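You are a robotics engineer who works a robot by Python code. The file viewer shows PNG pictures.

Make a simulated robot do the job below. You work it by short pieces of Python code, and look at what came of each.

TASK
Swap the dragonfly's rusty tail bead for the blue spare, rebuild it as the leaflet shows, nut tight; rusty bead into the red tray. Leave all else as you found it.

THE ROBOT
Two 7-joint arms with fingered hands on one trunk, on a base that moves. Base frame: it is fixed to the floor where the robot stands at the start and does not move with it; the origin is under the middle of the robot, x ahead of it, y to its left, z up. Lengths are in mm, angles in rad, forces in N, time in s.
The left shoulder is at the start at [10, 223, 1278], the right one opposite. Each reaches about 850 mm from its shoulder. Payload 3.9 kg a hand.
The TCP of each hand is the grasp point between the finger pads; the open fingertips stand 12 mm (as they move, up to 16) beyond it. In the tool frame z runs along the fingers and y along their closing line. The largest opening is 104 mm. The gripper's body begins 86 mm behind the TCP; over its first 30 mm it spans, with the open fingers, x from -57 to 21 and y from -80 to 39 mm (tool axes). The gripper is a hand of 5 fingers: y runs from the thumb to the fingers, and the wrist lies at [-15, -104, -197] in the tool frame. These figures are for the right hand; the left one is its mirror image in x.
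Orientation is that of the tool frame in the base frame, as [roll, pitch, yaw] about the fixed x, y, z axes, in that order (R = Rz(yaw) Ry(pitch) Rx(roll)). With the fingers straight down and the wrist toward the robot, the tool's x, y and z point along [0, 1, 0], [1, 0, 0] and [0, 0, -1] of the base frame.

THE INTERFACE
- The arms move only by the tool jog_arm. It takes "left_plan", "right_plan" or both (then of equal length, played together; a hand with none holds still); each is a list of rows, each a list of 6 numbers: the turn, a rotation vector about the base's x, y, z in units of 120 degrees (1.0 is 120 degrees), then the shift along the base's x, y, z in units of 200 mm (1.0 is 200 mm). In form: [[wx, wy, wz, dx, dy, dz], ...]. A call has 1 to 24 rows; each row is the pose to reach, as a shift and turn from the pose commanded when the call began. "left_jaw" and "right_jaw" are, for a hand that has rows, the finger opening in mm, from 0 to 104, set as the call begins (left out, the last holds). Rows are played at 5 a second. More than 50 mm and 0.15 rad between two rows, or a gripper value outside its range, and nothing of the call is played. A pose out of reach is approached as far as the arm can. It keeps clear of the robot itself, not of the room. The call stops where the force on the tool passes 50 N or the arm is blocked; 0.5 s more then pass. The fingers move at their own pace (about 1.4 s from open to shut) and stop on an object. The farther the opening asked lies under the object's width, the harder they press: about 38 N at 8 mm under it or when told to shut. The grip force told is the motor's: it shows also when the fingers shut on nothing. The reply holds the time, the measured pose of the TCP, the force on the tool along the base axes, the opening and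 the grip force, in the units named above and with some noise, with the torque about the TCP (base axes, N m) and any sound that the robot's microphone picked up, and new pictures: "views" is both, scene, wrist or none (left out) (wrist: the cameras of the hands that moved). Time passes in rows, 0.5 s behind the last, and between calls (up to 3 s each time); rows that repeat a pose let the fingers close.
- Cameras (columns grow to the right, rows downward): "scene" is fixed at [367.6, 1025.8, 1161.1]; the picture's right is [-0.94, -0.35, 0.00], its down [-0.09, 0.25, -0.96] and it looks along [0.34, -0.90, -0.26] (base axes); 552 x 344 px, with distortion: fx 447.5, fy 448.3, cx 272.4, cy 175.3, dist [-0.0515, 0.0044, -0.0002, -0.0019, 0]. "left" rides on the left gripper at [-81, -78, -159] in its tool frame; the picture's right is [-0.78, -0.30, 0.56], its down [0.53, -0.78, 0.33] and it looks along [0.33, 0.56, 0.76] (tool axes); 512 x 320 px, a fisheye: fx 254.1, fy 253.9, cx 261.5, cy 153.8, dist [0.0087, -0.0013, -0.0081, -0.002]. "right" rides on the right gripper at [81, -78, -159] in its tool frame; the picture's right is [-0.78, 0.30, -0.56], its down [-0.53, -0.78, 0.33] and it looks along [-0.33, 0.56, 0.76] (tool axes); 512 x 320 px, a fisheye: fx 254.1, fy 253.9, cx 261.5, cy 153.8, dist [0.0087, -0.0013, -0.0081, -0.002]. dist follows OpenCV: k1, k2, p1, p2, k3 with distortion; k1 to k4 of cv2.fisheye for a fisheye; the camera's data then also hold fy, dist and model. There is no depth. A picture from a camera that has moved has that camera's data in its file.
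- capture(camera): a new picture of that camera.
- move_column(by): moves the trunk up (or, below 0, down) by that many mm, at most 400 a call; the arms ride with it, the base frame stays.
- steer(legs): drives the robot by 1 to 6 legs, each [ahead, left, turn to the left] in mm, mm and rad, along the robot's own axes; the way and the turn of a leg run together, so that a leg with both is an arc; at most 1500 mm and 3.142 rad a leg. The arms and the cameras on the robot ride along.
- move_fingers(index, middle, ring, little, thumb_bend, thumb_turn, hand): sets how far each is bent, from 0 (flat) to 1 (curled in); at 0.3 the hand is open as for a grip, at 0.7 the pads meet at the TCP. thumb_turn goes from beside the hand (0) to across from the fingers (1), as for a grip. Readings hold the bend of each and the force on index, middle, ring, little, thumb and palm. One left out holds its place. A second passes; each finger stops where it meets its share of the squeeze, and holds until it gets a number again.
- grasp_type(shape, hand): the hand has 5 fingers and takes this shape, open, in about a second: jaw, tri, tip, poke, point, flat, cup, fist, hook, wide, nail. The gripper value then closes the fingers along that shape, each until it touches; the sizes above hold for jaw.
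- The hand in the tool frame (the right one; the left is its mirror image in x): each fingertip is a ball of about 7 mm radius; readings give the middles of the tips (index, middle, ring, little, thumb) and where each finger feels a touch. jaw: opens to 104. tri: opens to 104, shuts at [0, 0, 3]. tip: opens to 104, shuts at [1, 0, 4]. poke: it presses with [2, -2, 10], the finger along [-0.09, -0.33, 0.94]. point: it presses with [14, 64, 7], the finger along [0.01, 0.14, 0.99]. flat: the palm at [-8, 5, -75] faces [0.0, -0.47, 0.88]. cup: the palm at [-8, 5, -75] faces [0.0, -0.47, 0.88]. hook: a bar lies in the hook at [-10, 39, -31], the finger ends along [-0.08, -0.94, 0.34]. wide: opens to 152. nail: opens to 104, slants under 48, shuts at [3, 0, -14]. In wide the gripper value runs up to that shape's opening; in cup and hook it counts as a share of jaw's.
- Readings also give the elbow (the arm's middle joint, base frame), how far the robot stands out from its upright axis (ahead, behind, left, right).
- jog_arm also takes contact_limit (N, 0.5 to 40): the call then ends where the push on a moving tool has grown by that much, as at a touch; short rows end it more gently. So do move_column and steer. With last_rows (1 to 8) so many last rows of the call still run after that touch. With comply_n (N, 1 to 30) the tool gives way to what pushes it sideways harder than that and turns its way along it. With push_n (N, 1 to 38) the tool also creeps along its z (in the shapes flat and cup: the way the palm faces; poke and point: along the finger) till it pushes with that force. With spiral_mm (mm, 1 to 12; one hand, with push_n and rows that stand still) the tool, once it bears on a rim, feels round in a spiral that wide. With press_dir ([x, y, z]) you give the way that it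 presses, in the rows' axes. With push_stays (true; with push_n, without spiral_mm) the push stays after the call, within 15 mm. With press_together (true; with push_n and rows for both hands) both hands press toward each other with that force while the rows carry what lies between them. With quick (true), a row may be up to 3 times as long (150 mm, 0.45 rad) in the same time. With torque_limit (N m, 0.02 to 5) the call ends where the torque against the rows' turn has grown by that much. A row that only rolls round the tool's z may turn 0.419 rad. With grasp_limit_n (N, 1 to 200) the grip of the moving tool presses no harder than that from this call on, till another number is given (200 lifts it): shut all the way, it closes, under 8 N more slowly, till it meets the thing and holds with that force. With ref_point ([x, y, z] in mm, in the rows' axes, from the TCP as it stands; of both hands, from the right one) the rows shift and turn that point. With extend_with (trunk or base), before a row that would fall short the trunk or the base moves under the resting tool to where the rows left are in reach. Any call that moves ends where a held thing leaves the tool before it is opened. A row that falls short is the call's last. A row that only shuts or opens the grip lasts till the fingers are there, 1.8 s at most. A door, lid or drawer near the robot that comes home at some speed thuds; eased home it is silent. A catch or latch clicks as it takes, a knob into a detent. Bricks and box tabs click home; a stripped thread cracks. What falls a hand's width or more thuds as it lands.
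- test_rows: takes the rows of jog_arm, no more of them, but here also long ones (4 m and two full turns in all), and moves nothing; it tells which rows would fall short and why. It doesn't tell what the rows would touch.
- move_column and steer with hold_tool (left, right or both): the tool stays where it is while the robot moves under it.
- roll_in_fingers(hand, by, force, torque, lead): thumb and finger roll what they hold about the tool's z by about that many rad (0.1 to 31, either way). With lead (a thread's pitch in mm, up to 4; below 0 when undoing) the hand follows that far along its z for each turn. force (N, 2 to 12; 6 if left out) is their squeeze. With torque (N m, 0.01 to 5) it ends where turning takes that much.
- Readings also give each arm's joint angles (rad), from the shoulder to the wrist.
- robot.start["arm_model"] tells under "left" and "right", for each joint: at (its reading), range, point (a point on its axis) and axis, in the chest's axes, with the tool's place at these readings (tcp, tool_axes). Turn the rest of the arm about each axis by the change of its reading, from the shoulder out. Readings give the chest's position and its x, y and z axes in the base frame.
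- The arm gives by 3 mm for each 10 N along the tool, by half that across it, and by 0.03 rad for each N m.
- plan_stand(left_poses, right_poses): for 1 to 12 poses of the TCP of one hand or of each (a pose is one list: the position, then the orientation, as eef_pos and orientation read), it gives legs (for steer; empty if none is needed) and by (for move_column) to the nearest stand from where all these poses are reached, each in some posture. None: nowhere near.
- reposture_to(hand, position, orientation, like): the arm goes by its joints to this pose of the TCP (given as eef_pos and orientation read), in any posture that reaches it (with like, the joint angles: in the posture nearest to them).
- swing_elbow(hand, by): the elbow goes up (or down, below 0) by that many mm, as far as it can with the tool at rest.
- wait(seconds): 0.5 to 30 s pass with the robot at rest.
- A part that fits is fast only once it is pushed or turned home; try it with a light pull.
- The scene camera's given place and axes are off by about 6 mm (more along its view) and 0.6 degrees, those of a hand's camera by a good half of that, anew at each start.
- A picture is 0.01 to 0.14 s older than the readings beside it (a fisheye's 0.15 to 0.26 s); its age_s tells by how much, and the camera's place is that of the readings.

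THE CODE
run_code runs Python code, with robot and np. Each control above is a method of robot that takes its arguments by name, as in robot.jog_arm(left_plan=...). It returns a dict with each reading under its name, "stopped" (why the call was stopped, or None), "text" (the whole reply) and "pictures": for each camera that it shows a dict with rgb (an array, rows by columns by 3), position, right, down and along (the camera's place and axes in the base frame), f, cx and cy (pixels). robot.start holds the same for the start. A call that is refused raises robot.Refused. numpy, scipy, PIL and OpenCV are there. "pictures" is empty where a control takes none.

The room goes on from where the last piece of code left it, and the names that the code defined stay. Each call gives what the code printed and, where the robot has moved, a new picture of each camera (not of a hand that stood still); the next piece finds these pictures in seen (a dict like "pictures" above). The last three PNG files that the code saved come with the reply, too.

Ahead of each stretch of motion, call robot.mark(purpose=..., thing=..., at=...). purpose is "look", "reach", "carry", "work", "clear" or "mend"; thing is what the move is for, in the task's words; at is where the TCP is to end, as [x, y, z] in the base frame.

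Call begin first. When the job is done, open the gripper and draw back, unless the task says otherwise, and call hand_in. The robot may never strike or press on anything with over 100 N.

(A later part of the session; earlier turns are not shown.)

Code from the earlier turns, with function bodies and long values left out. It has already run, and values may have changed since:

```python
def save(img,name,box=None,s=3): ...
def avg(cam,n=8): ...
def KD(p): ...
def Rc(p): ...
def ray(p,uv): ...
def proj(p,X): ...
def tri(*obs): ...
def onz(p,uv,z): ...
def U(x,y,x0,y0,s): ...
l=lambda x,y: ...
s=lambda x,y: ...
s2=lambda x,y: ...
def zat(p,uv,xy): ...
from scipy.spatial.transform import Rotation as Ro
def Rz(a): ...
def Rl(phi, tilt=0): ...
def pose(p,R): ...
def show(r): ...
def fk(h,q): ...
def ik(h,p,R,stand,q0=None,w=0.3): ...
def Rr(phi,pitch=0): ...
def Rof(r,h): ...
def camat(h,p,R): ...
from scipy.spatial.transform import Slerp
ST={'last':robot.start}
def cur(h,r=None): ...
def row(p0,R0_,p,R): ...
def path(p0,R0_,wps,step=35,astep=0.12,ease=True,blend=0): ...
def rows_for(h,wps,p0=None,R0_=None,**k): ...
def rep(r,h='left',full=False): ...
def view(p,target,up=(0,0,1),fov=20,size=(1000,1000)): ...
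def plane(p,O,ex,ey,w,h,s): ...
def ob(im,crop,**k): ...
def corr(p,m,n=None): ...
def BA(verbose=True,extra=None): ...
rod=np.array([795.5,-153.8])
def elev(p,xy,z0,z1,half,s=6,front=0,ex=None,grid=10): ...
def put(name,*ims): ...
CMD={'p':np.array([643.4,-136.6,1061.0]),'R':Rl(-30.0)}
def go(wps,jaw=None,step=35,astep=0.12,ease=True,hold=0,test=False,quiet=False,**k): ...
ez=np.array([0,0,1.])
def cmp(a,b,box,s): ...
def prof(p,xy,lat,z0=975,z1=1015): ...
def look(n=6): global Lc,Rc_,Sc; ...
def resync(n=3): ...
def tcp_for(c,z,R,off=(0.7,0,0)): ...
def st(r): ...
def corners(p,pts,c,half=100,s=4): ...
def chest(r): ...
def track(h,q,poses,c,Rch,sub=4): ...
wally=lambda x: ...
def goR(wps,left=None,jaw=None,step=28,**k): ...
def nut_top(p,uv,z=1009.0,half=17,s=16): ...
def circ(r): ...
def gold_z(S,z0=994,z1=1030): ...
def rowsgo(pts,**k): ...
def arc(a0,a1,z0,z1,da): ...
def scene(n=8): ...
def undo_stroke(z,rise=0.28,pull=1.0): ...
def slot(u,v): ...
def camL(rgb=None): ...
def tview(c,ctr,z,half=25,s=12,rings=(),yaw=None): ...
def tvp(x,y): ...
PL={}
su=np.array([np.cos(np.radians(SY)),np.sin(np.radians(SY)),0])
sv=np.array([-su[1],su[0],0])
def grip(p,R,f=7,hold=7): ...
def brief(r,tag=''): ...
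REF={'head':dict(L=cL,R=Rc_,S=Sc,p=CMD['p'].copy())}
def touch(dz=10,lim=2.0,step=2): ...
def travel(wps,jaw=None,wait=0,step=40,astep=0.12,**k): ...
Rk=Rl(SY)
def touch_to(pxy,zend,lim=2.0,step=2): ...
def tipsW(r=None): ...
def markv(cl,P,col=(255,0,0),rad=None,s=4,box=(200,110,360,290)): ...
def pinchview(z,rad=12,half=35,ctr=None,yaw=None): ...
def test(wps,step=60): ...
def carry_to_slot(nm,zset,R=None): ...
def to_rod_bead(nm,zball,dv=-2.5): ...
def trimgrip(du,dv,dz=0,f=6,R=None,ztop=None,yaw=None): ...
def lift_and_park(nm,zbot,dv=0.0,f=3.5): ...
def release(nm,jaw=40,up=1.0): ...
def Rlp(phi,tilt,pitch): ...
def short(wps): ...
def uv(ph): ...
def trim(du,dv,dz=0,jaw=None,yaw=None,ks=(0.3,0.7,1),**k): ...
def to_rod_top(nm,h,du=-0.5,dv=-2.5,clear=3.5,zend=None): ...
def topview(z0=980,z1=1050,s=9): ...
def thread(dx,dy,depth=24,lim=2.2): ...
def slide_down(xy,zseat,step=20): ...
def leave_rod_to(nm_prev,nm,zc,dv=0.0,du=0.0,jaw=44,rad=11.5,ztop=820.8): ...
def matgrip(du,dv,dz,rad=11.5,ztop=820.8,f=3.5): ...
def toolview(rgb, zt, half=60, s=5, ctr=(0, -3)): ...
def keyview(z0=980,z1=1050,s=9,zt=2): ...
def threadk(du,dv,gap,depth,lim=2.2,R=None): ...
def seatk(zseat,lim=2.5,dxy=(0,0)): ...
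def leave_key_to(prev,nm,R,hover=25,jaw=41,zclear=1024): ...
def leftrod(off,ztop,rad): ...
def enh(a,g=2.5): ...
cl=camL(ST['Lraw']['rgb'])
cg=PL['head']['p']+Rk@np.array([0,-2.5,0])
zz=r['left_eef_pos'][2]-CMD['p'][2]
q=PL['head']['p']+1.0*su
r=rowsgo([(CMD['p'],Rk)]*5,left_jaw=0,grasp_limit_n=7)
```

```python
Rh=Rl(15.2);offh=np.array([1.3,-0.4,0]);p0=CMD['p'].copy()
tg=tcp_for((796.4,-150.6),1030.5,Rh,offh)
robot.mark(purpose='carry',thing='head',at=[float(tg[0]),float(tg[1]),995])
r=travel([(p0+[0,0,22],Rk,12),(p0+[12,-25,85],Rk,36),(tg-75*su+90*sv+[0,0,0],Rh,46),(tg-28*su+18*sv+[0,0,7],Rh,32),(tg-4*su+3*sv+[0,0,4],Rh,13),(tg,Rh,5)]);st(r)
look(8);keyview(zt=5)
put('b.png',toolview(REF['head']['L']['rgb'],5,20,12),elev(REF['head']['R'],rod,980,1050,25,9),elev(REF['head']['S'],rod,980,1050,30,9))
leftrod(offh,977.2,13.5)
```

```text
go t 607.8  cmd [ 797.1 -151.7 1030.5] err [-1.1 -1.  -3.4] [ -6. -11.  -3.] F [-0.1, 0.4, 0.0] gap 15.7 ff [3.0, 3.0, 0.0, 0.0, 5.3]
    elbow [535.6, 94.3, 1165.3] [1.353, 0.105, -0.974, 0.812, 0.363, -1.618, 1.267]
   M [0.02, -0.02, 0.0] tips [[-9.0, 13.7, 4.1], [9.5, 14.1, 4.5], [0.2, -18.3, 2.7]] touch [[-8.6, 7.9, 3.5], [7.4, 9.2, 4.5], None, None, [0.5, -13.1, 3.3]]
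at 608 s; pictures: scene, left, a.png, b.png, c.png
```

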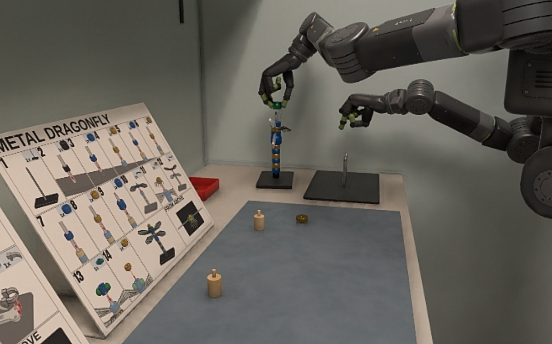

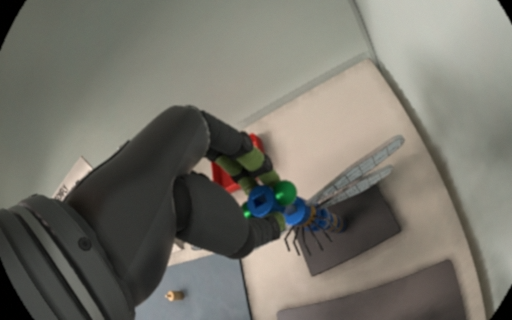

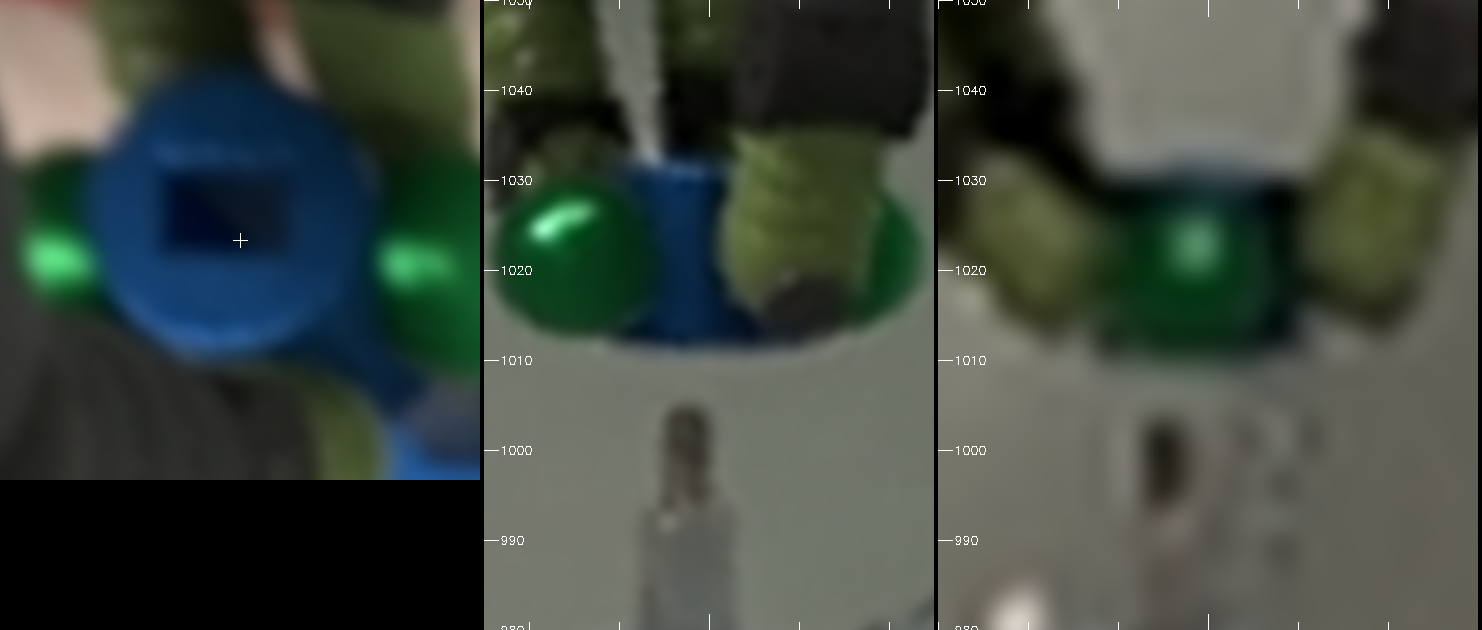

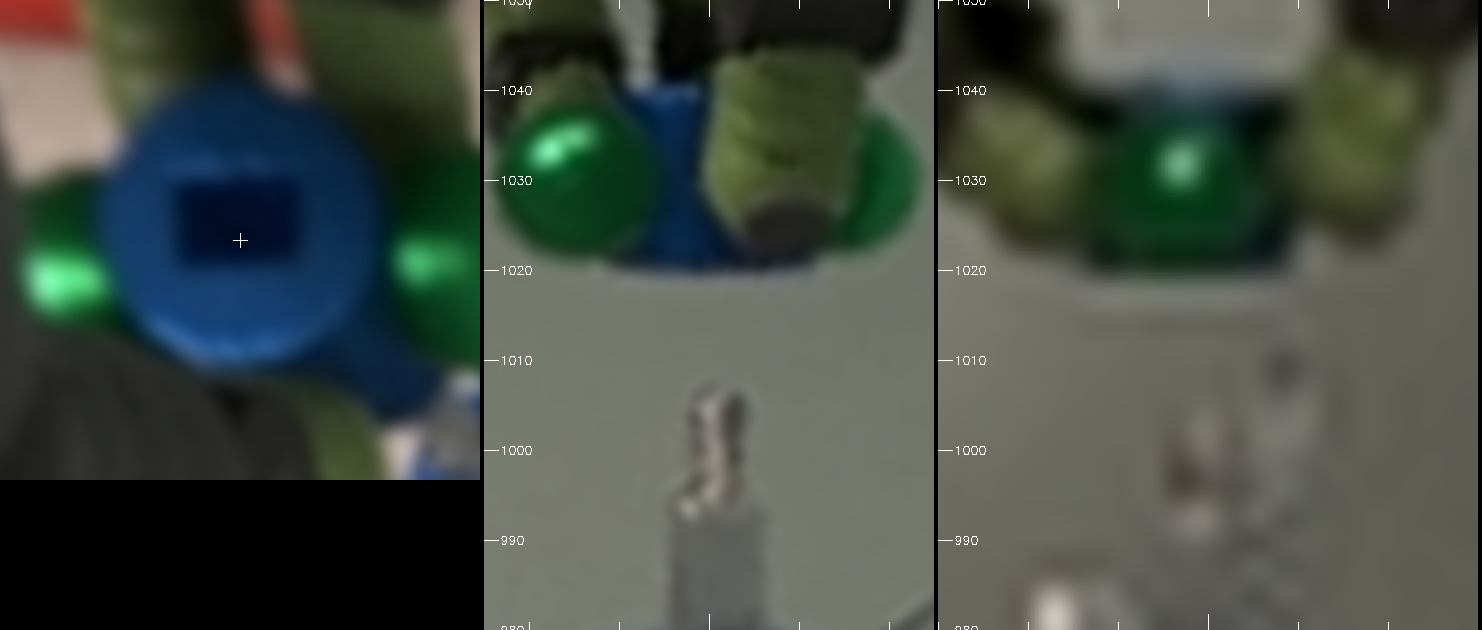

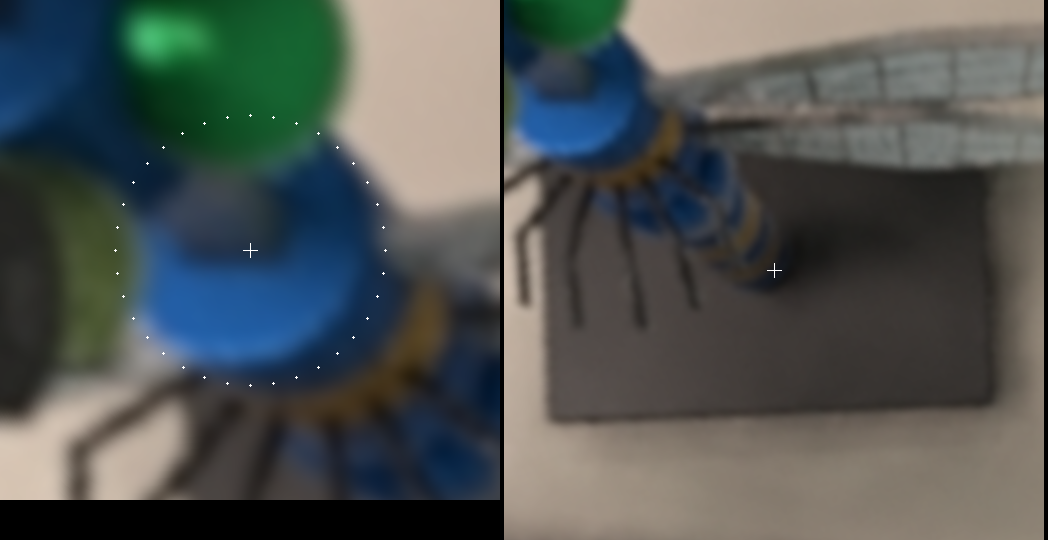

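```python
SY=16.0;su,sv=uv(SY)
Rh=Rl(17.8);hubc=CMD['p']+CMD['R']@offh+np.array([2.6,1.7,0])
p0=CMD['p'].copy();R0=CMD['R'].copy();pg=tcp_for(hubc,p0[2]-3.5,Rh,offh);sl=Slerp([0,1],Ro.from_matrix([R0,Rh]))
robot.mark(purpose='carry',thing='head',at=[float(pg[0]),float(pg[1]),995])
r=rowsgo([(p0+(pg-p0)*k,sl(k).as_matrix()) for k in (0.25,0.6,0.88,1)]);brief(r)
look(8);keyview(zt=5)
leftrod(offh,977.2,13.5)
```

```text
t 608.9  cmd [ 799.8 -150.  1027. ] err [-0.7 -0.3 -2.4] [-6. -6.  4.] F [1.0, -0.3, -0.9] gap 15.7 ff [3.0, 3.0, 0.1, 0.0, 5.3]
at 609 s; pictures: scene, left, a.png, c.png
```

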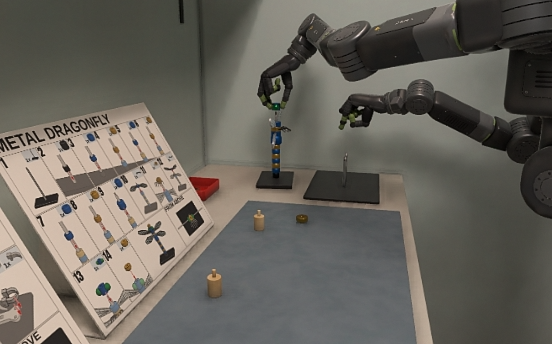

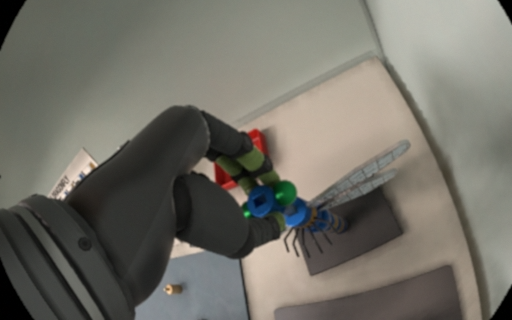

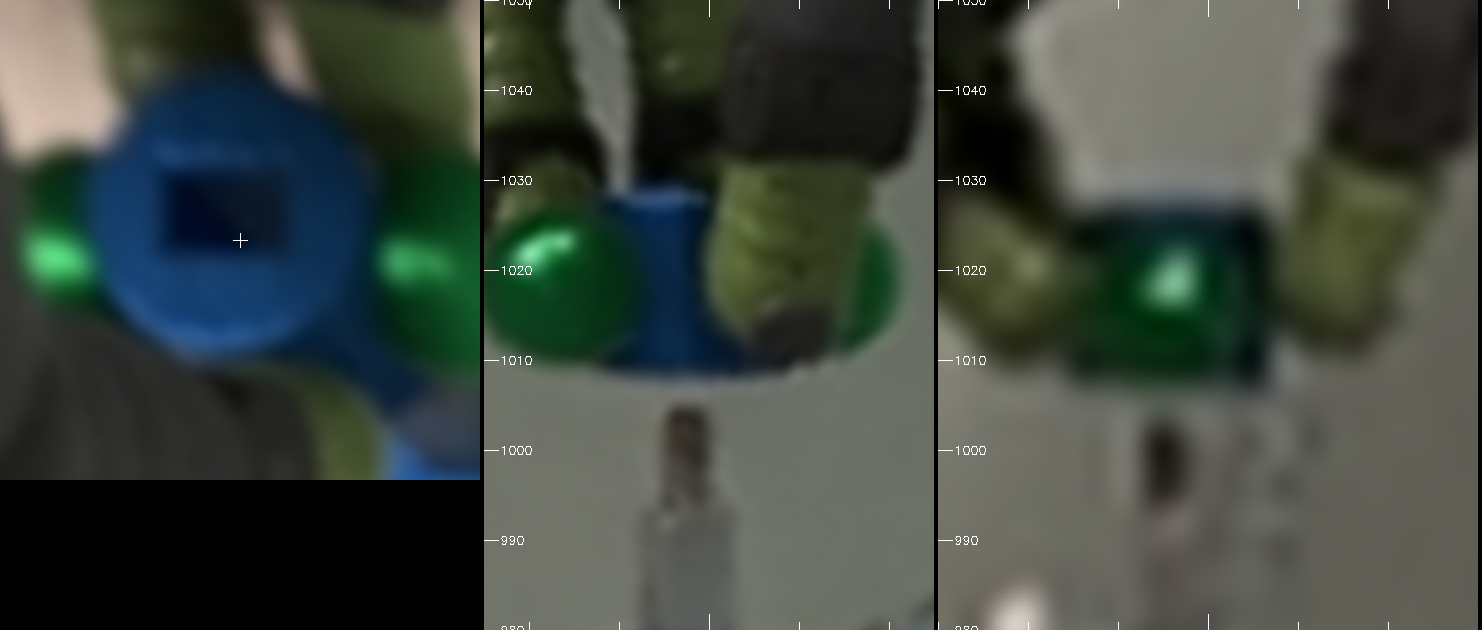

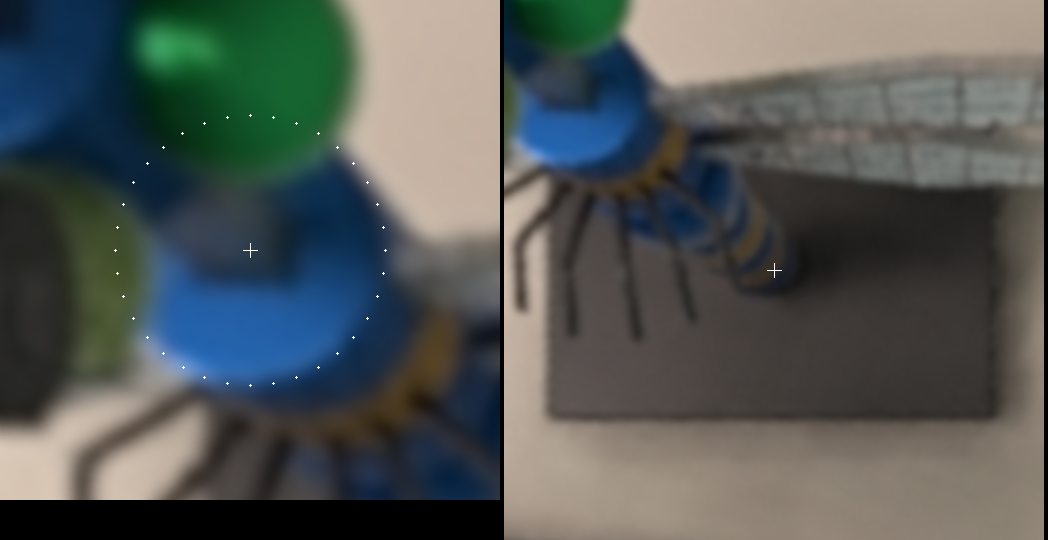

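```python
r=threadk(0.4,0.1,3,25,lim=2.5)
```

```text
thread t 611.7  cmd [ 800.1 -149.8 1002.9] err [-1.5 -1.3 -2.8] [-4. -5.  2.] F [0.3, -0.6, -0.9] gap 15.7 ff [3.1, 2.9, 0.0, 0.0, 5.5]
   M [0.01, -0.04, 0.02] tips [[-9.0, 13.7, 4.1], [9.5, 14.1, 4.5], [0.2, -18.3, 2.7]] touch [[-8.1, 8.0, 4.5], [7.2, 9.1, 4.4], None, None, [1.2, -13.1, 3.7]]
at 612 s; pictures: scene, left, a.png
```

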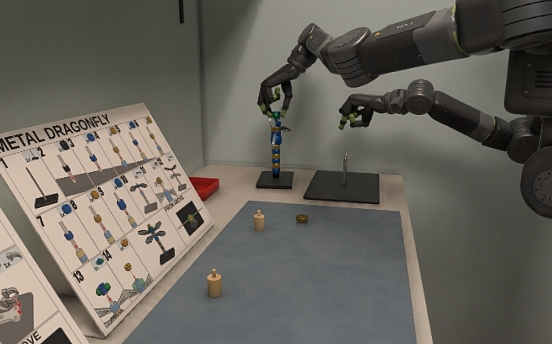

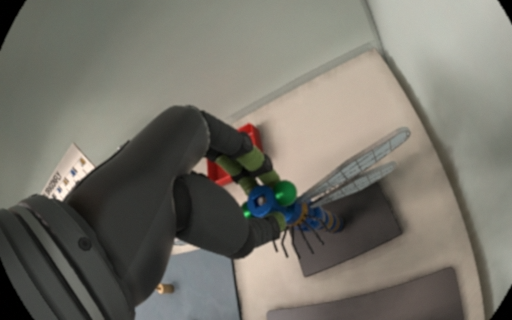

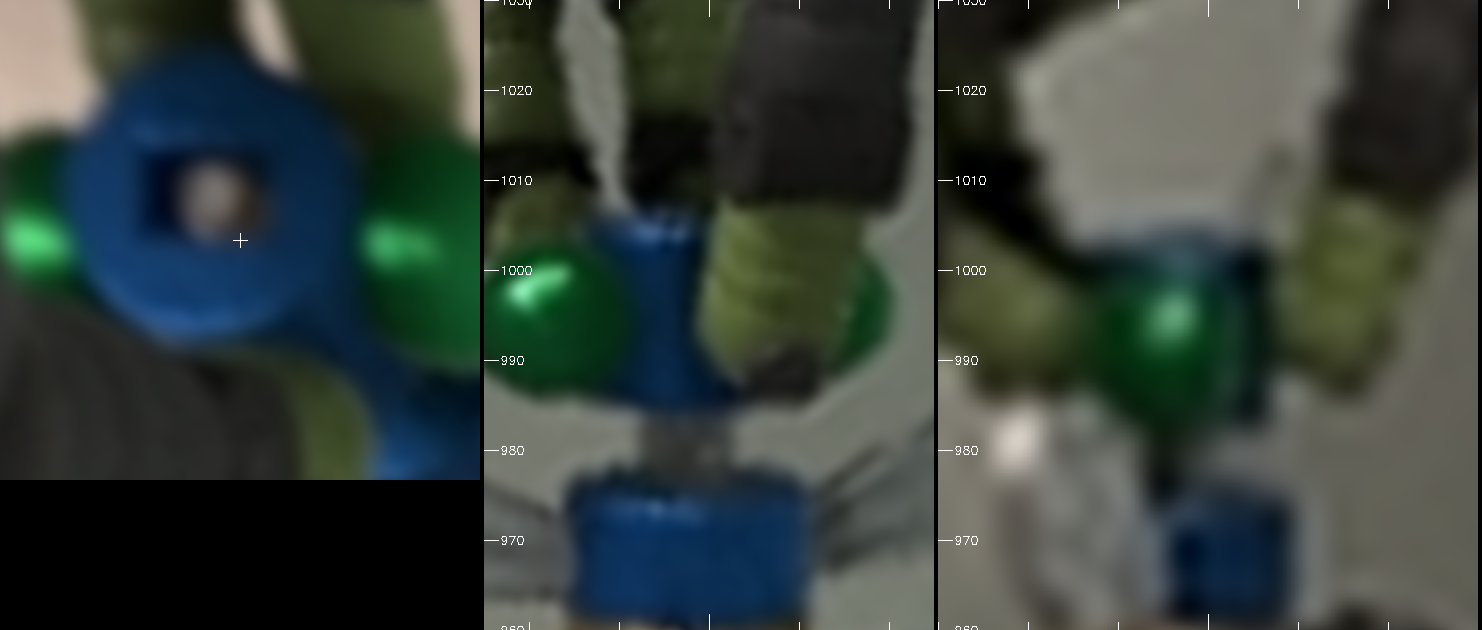

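```python
r=seatk(993.6)
put('b.png',toolview(ST['Lraw']['rgb'],5,20,12),elev(Rc_,rod,960,1030,30,9),elev(Sc,rod,960,1030,30,9))
```

```text
seat t 613.4 stopped in row 6 (left hand): the force on the tool changed by as much as was asked; the commanded pose now lies on the row's line, as far along as the tool got cmd [ 800.1 -149.8  994.2] err [0. 0. 0.] [0. 0. 0.] F [-0.2, 0.2, -0.3] gap 14.7 ff [3.7, 3.0, 0.0, 0.0, 6.0]
   M [0.0, 0.01, 0.0] tips [[-9.0, 13.7, 4.1], [9.5, 14.1, 4.5], [0.2, -18.3, 2.7]] touch [[-7.9, 8.0, 4.1], [6.5, 10.4, 4.2], None, None, [0.6, -13.0, 3.1]]
at 613 s; pictures: scene, left, a.png, b.png
```

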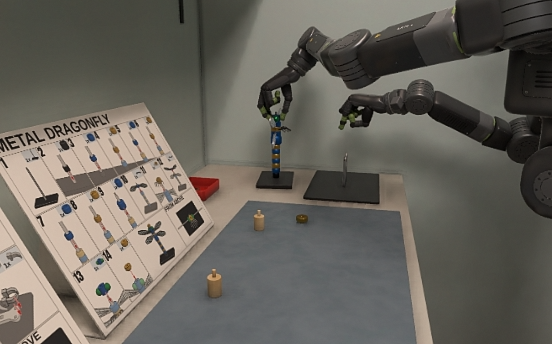

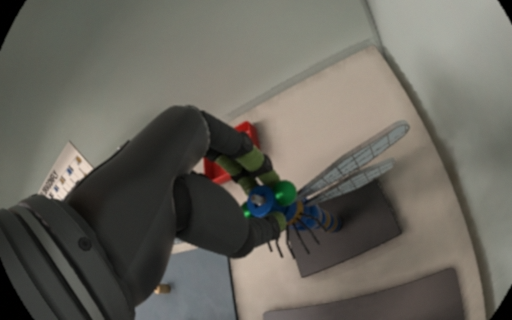

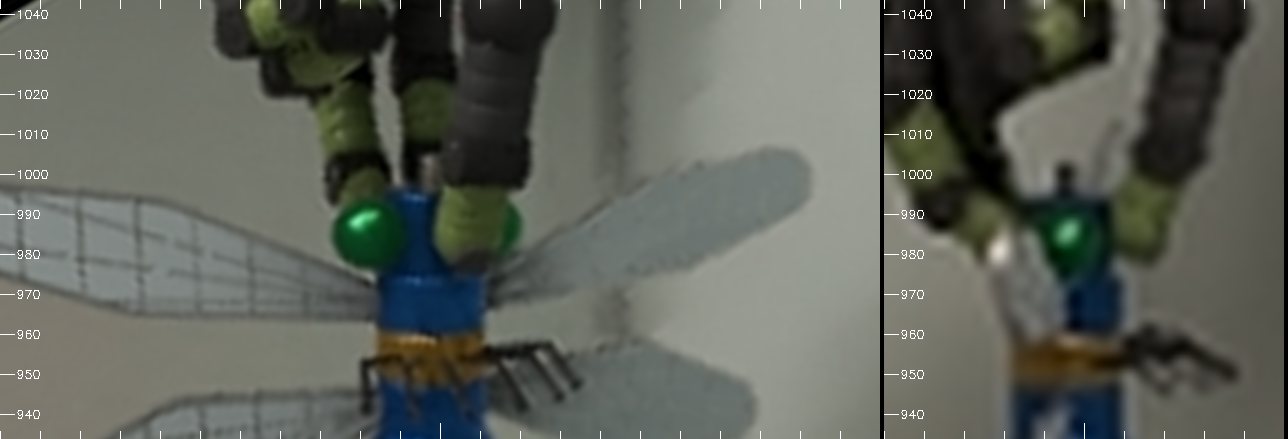

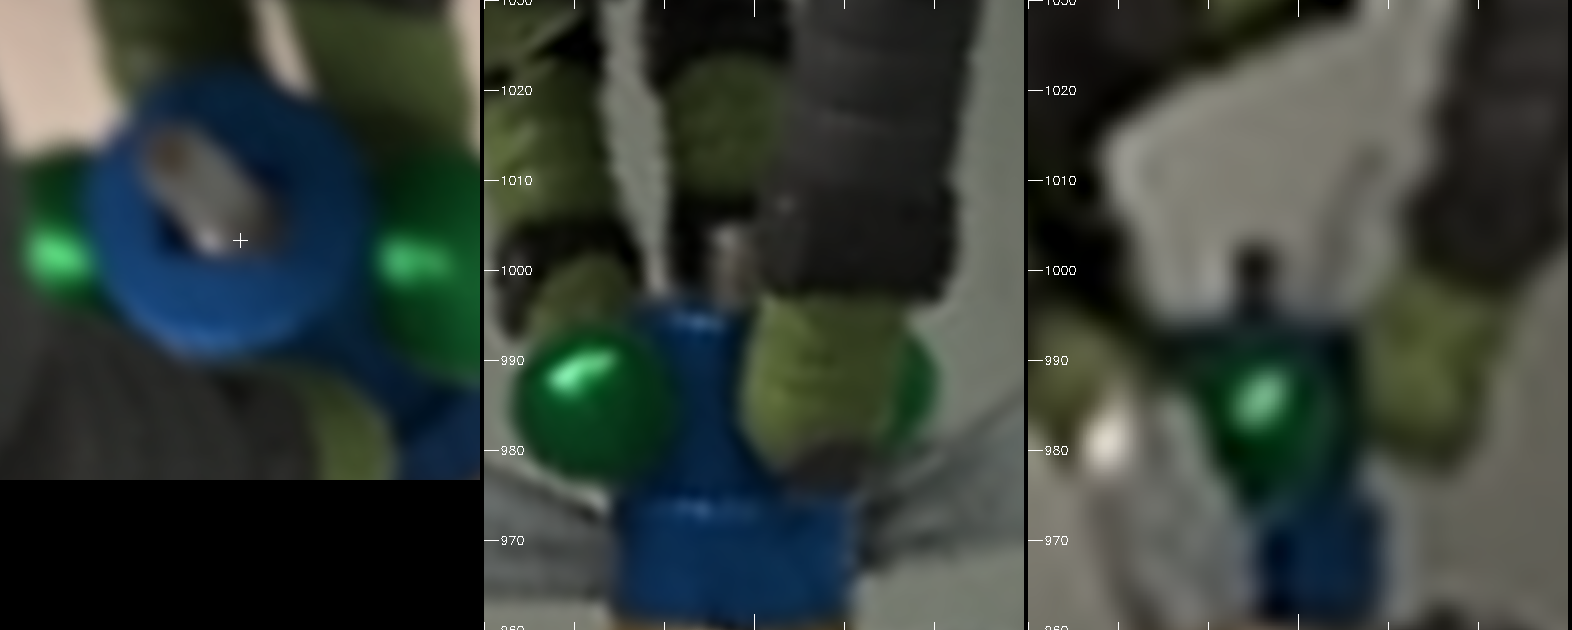

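```python
p0=CMD['p'].copy();R0=CMD['R'].copy();top=p0.copy();top[2]=1037
robot.mark(purpose='clear',thing='head',at=[float(x) for x in top])
r=rowsgo([(p0,R0)],left_jaw=39);brief(r,'open')
Rn=Rl(18);OFFN=np.array([0.3,-1.8,0])
cn=PL['nut']['c'].copy();q=tcp_for(cn,823.2,Rn,OFFN)
robot.mark(purpose='reach',thing='nut',at=[float(x) for x in q])
r=travel([(top,R0,18),(top-35*su+12*sv+[0,0,2],R0,28),(top-85*su+70*sv-[0,0,8],Rn,42),(q+[8,-30,85],Rn,46),(q+[0,0,40],Rn,30),(q+[0,0,24],Rn,14)])
look(8)
cl=camL(ST['Lraw']['rgb']);zz=r['left_eef_pos'][2]-CMD['p'][2]
put('a.png',tview(cl,cn,820.8-zz,30,10,rings=(12.5,),yaw=18),elev(Rc_,rod,900,1020,110,4),elev(Sc,rod,900,1020,40,4))
put('b.png',elev(Sc,cn[:2],790,850,40,9))
```

```text
open t 615.4  cmd [ 800.1 -149.8  994.2] err [-1.1 -0.3 -2.8] [-6. -6.  2.] F [-0.3, -0.7, 0.1] gap 36.2 ff [0.1, 0.1, 0.0, 0.1, 0.0]
go t 619.6  cmd [627.4 149.2 847.2] err [-1.6 -1.1 -3. ] [-6. -4. -2.] F [-0.3, -0.3, -0.4] gap 36.2 ff [0.0, 0.0, 0.0, 0.0, 0.1]
    elbow [466.4, 428.2, 1082.4] [0.534, 1.049, -1.002, 2.107, 0.34, -1.616, 1.791]
at 620 s; pictures: scene, left, a.png, b.png
```

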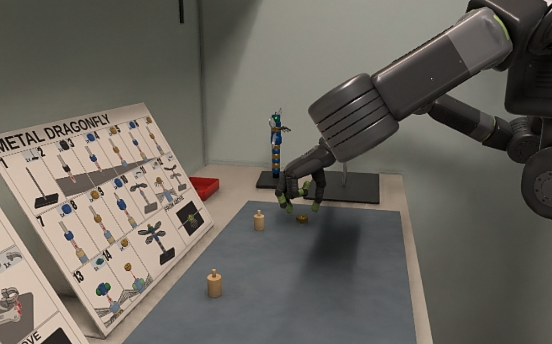

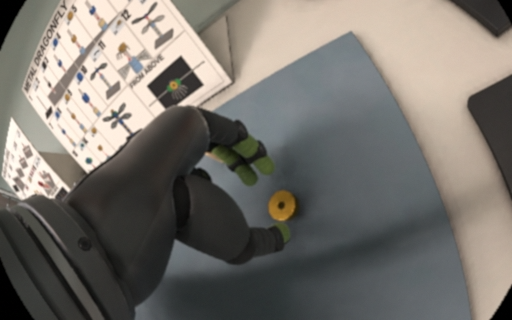

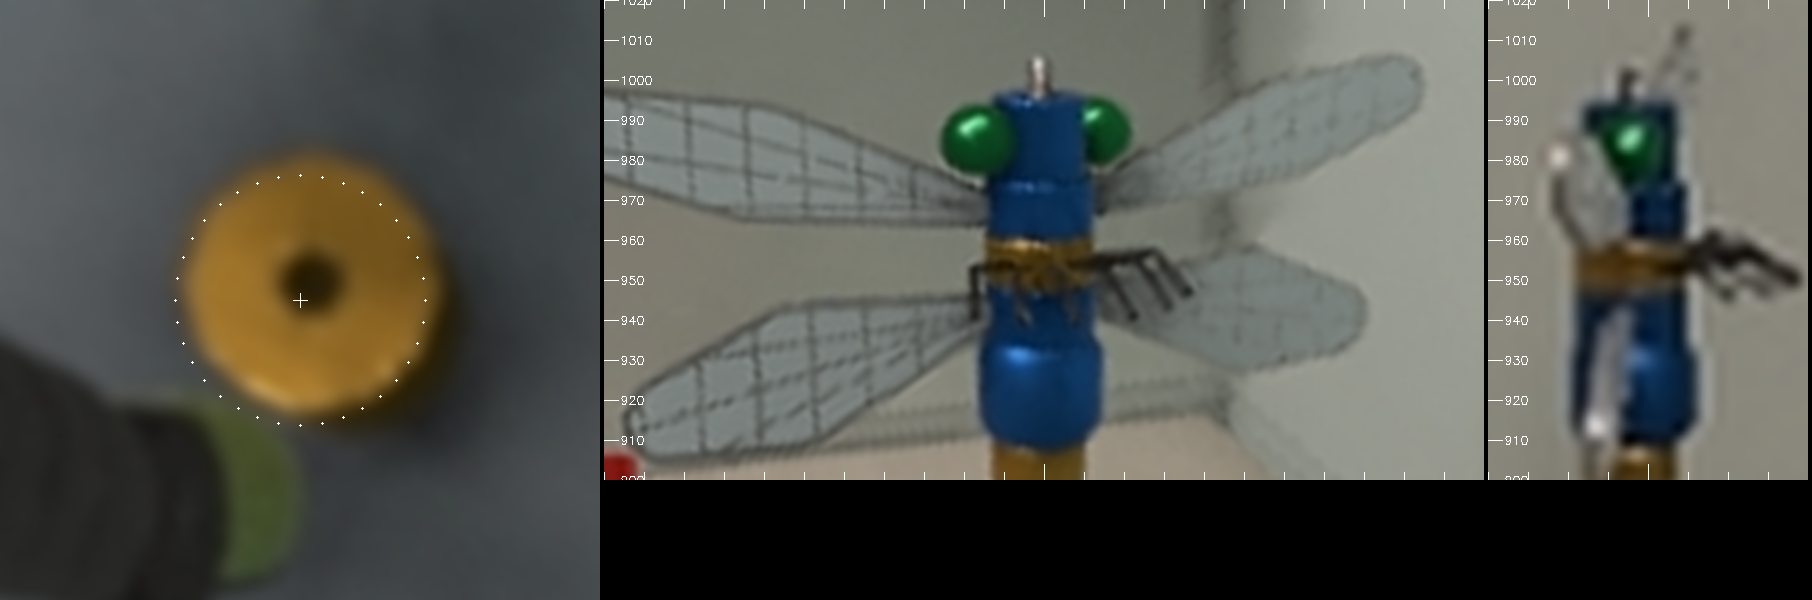

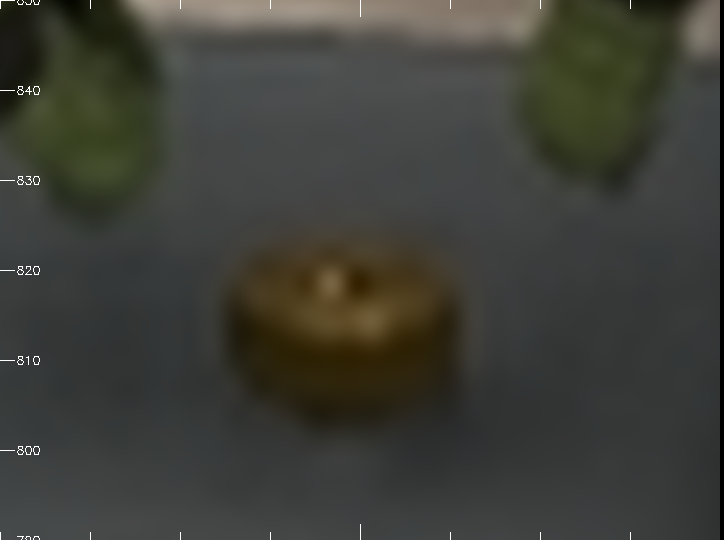

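```python
u_,v_=uv(18)
q=q+1.3*u_-1.0*v_;q[2]=823.4
r=travel([(q+[0,0,8],Rn,9),(q,Rn,3.5)]);st(r)
look(6)
put('a.png',toolview(ST['Lraw']['rgb'],0.3,30,10,ctr=(0.3,-1.8)),elev(Sc,cn[:2],790,850,40,9))
```

```text
go t 621.1  cmd [629.  148.6 823.4] err [-0.5 -0.7 -2.7] [-6. -4. -2.] F [0.4, -0.5, 1.8] gap 36.2 ff [0.1, 0.0, 0.1, 0.0, 0.7]
    elbow [465.8, 425.3, 1072.5] [0.504, 1.021, -1.019, 2.047, 0.297, -1.567, 1.799]
   M [-0.02, 0.03, -0.03] tips [[-8.9, 26.8, 4.6], [9.3, 26.6, 3.7], [-0.1, -26.9, 3.2]] touch [None, None, None, None, [-4.3, -31.6, 12.8]]
at 621 s; pictures: scene, left, a.png
```

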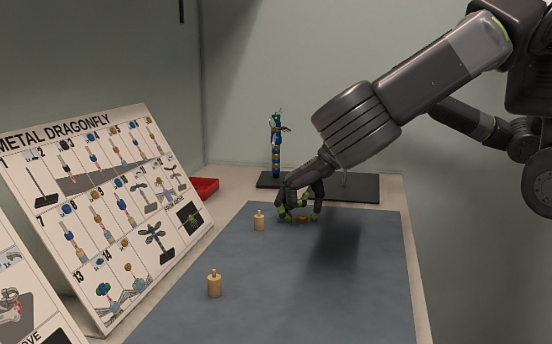

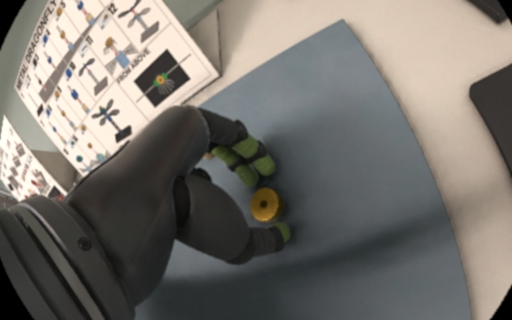

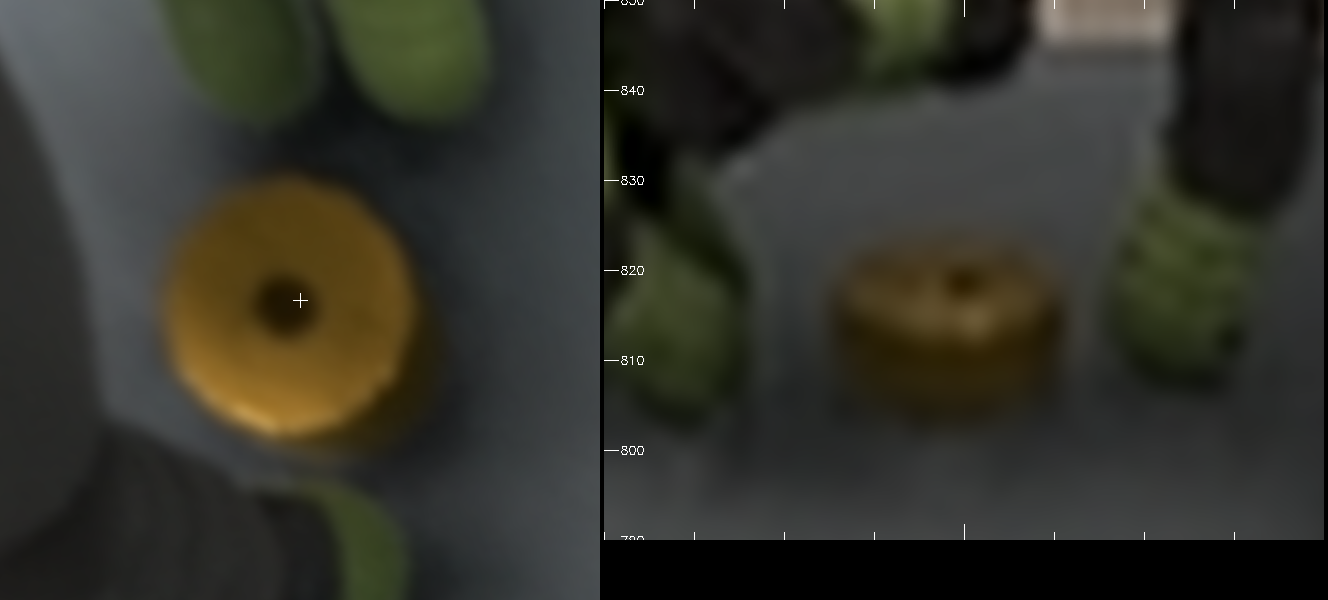

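```python
pg=CMD['p']+0.8*v_+0.6*ez
r=rowsgo([(pg,Rn)]*5,left_jaw=0,grasp_limit_n=6);brief(r,'grip');st(r);print(circ(r))
look(6)
put('a.png',toolview(ST['Lraw']['rgb'],0.0,30,10,ctr=(0.3,-1.8)),elev(Sc,cn[:2],790,850,40,9))
```

```text
grip t 622.6  cmd [628.7 149.4 824. ] err [-1.1 -0.8 -2.5] [-6. -4. -2.] F [0.3, 1.2, 0.7] gap 14.3 ff [2.0, 3.6, 0.0, 0.0, 5.5]
   M [-0.02, 0.0, 0.01] tips [[-8.9, 14.0, 4.3], [9.1, 16.5, 5.1], [-0.1, -16.4, 4.3]] touch [[-6.5, 10.5, 3.5], [8.0, 11.6, 3.9], None, None, [-0.2, -10.5, 4.7]]
(array([2.1, 0.7]), np.float64(17.259110745910053), array([129.7,  66.1, -97.4]))
at 623 s; pictures: scene, left, a.png
```

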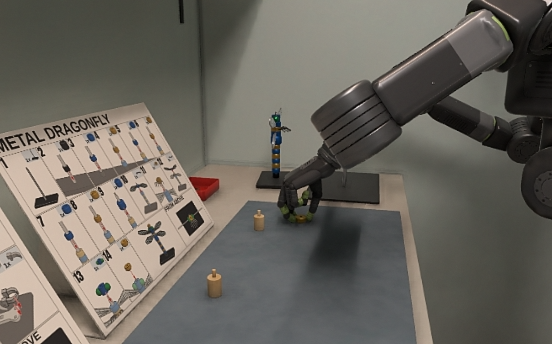

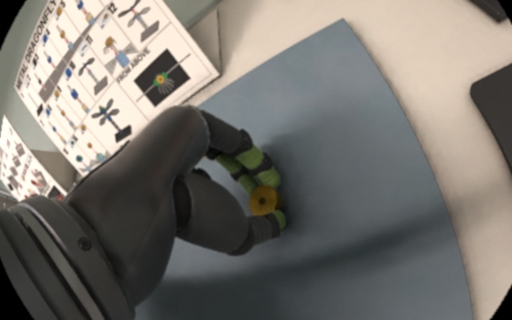

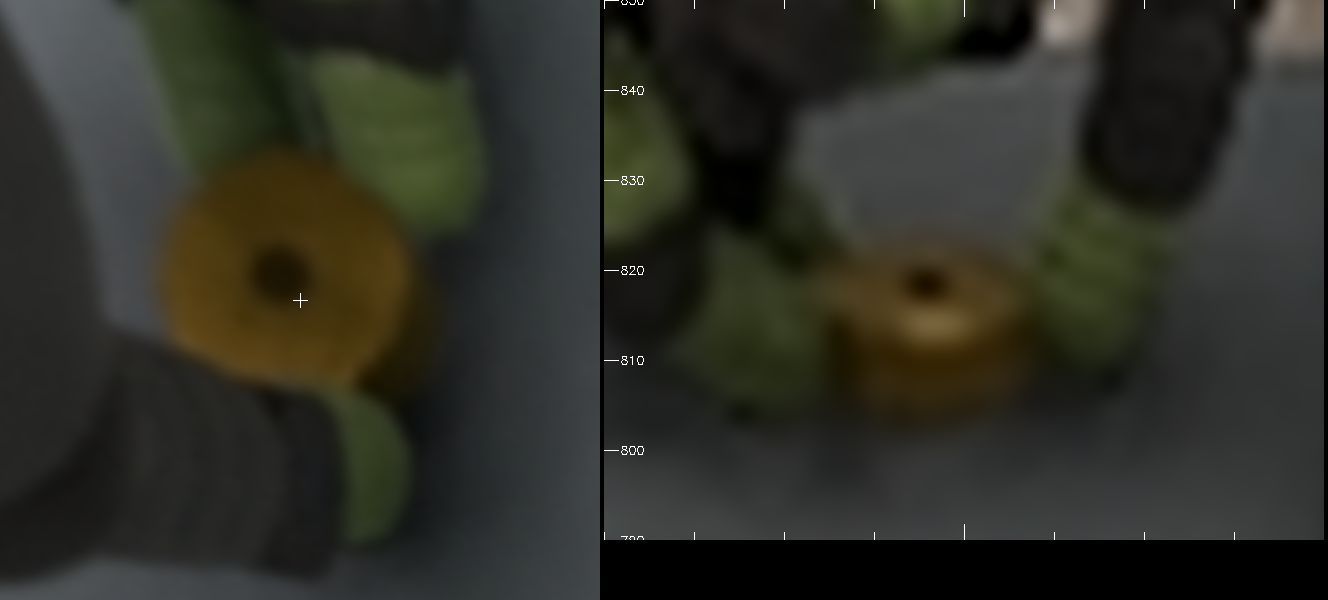

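```python
Rn2=Rl(20);offn=np.array([2.3,0.8,0]);p0=CMD['p'].copy()
rodN=np.array([799.4,-148.4,0])
tg=tcp_for(rodN,1029.7,Rn2,offn)
robot.mark(purpose='carry',thing='nut',at=[float(tg[0]),float(tg[1]),1015.])
r=travel([(p0+[0,0,22],Rn,12),(p0+[10,-22,85],Rn,36),(tg-90*su+70*sv+[0,0,0],Rn2,46),(tg-35*su+14*sv+[0,0,7],Rn2,32),(tg-4*su+2*sv+[0,0,4],Rn2,13),(tg,Rn2,5)]);st(r)
rod=np.array([798.3,-151.4])
look(8);keyview(985,1045,10,zt=-0.5)
leftrod(offn,997.2,11.7)
```

```text
go t 627.1  cmd [ 799.4 -150.8 1029.7] err [-0.9  0.3 -3.3] [-6. -8. -1.] F [-0.6, 0.6, -0.5] gap 16.1 ff [2.3, 4.3, 0.0, 0.0, 6.9]
    elbow [533.0, 84.8, 1183.1] [1.403, 0.087, -1.077, 0.73, 0.447, -1.613, 1.36]
   M [0.01, -0.01, -0.03] tips [[-9.1, 12.8, 4.2], [8.9, 16.0, 3.5], [-1.1, -16.8, 3.1]] touch [[-5.8, 8.4, 3.8], [8.0, 10.9, 3.9], None, None, [-0.1, -10.1, 3.6]]
at 627 s; pictures: scene, left, a.png, c.png
```

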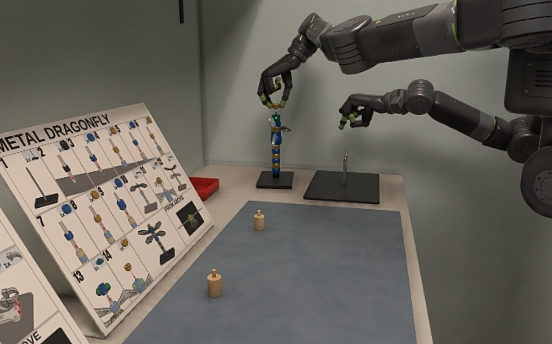

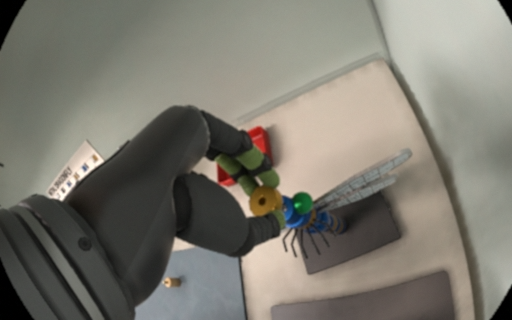

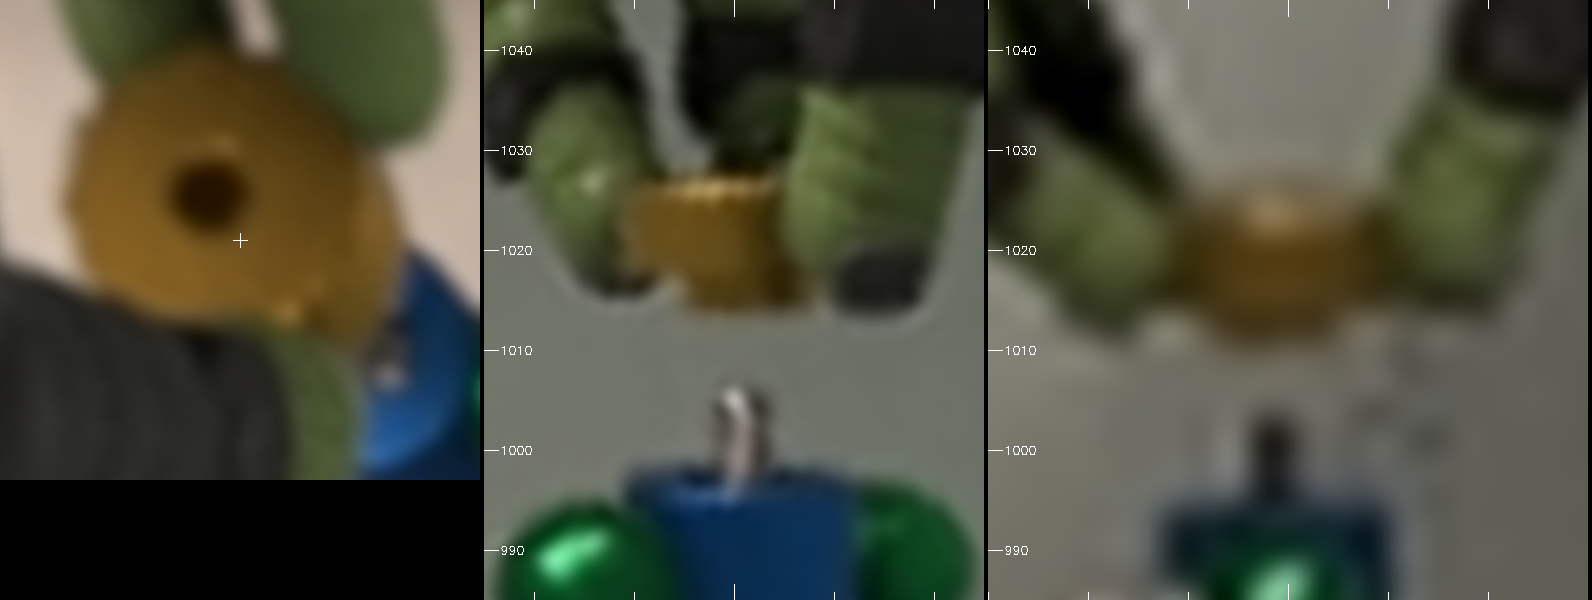

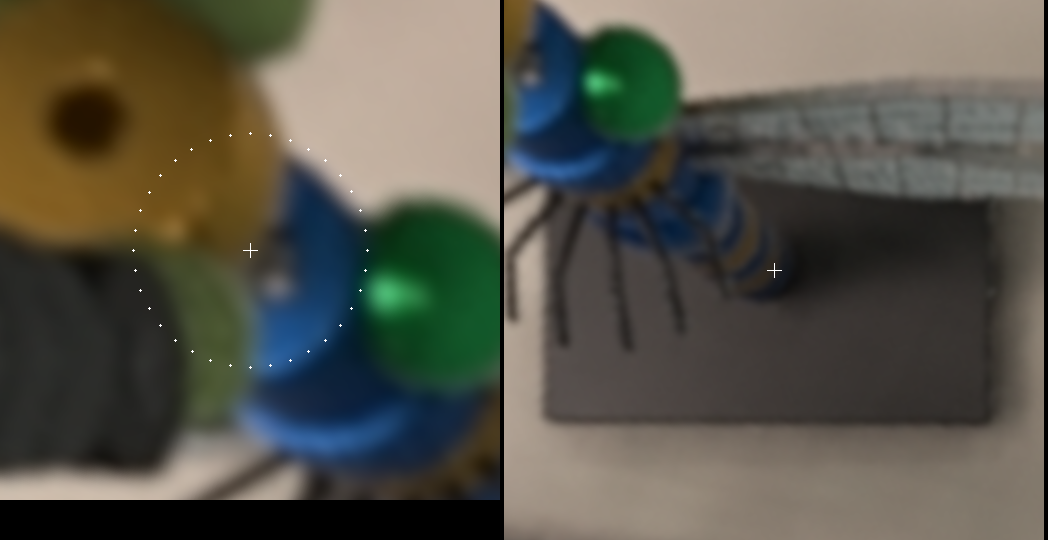

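```python
r=threadk(0.35,0.5,7,19,lim=2.0)
keyview(985,1045,10,zt=-0.5)
print(gold_z(Sc))
```

```text
thread t 629.1 stopped in row 8 (left hand): the force on the tool changed by as much as was asked; the commanded pose now lies on the row's line, as far along as the tool got cmd [ 799.6 -150.3 1019. ] err [0. 0. 0.] [0. 0. 0.] F [0.3, -0.1, -0.2] gap 14.3 ff [2.3, 4.4, 0.0, 0.0, 6.7]
   M [0.03, 0.0, -0.02] tips [[-9.1, 12.8, 4.2], [8.9, 16.0, 3.5], [0.1, -16.5, 3.8]] touch [[-6.3, 9.1, 3.4], [8.2, 11.2, 3.9], None, None, [0.7, -12.3, 4.5]]
(1005.81, -0.39)
at 629 s; pictures: scene, left, a.png
```

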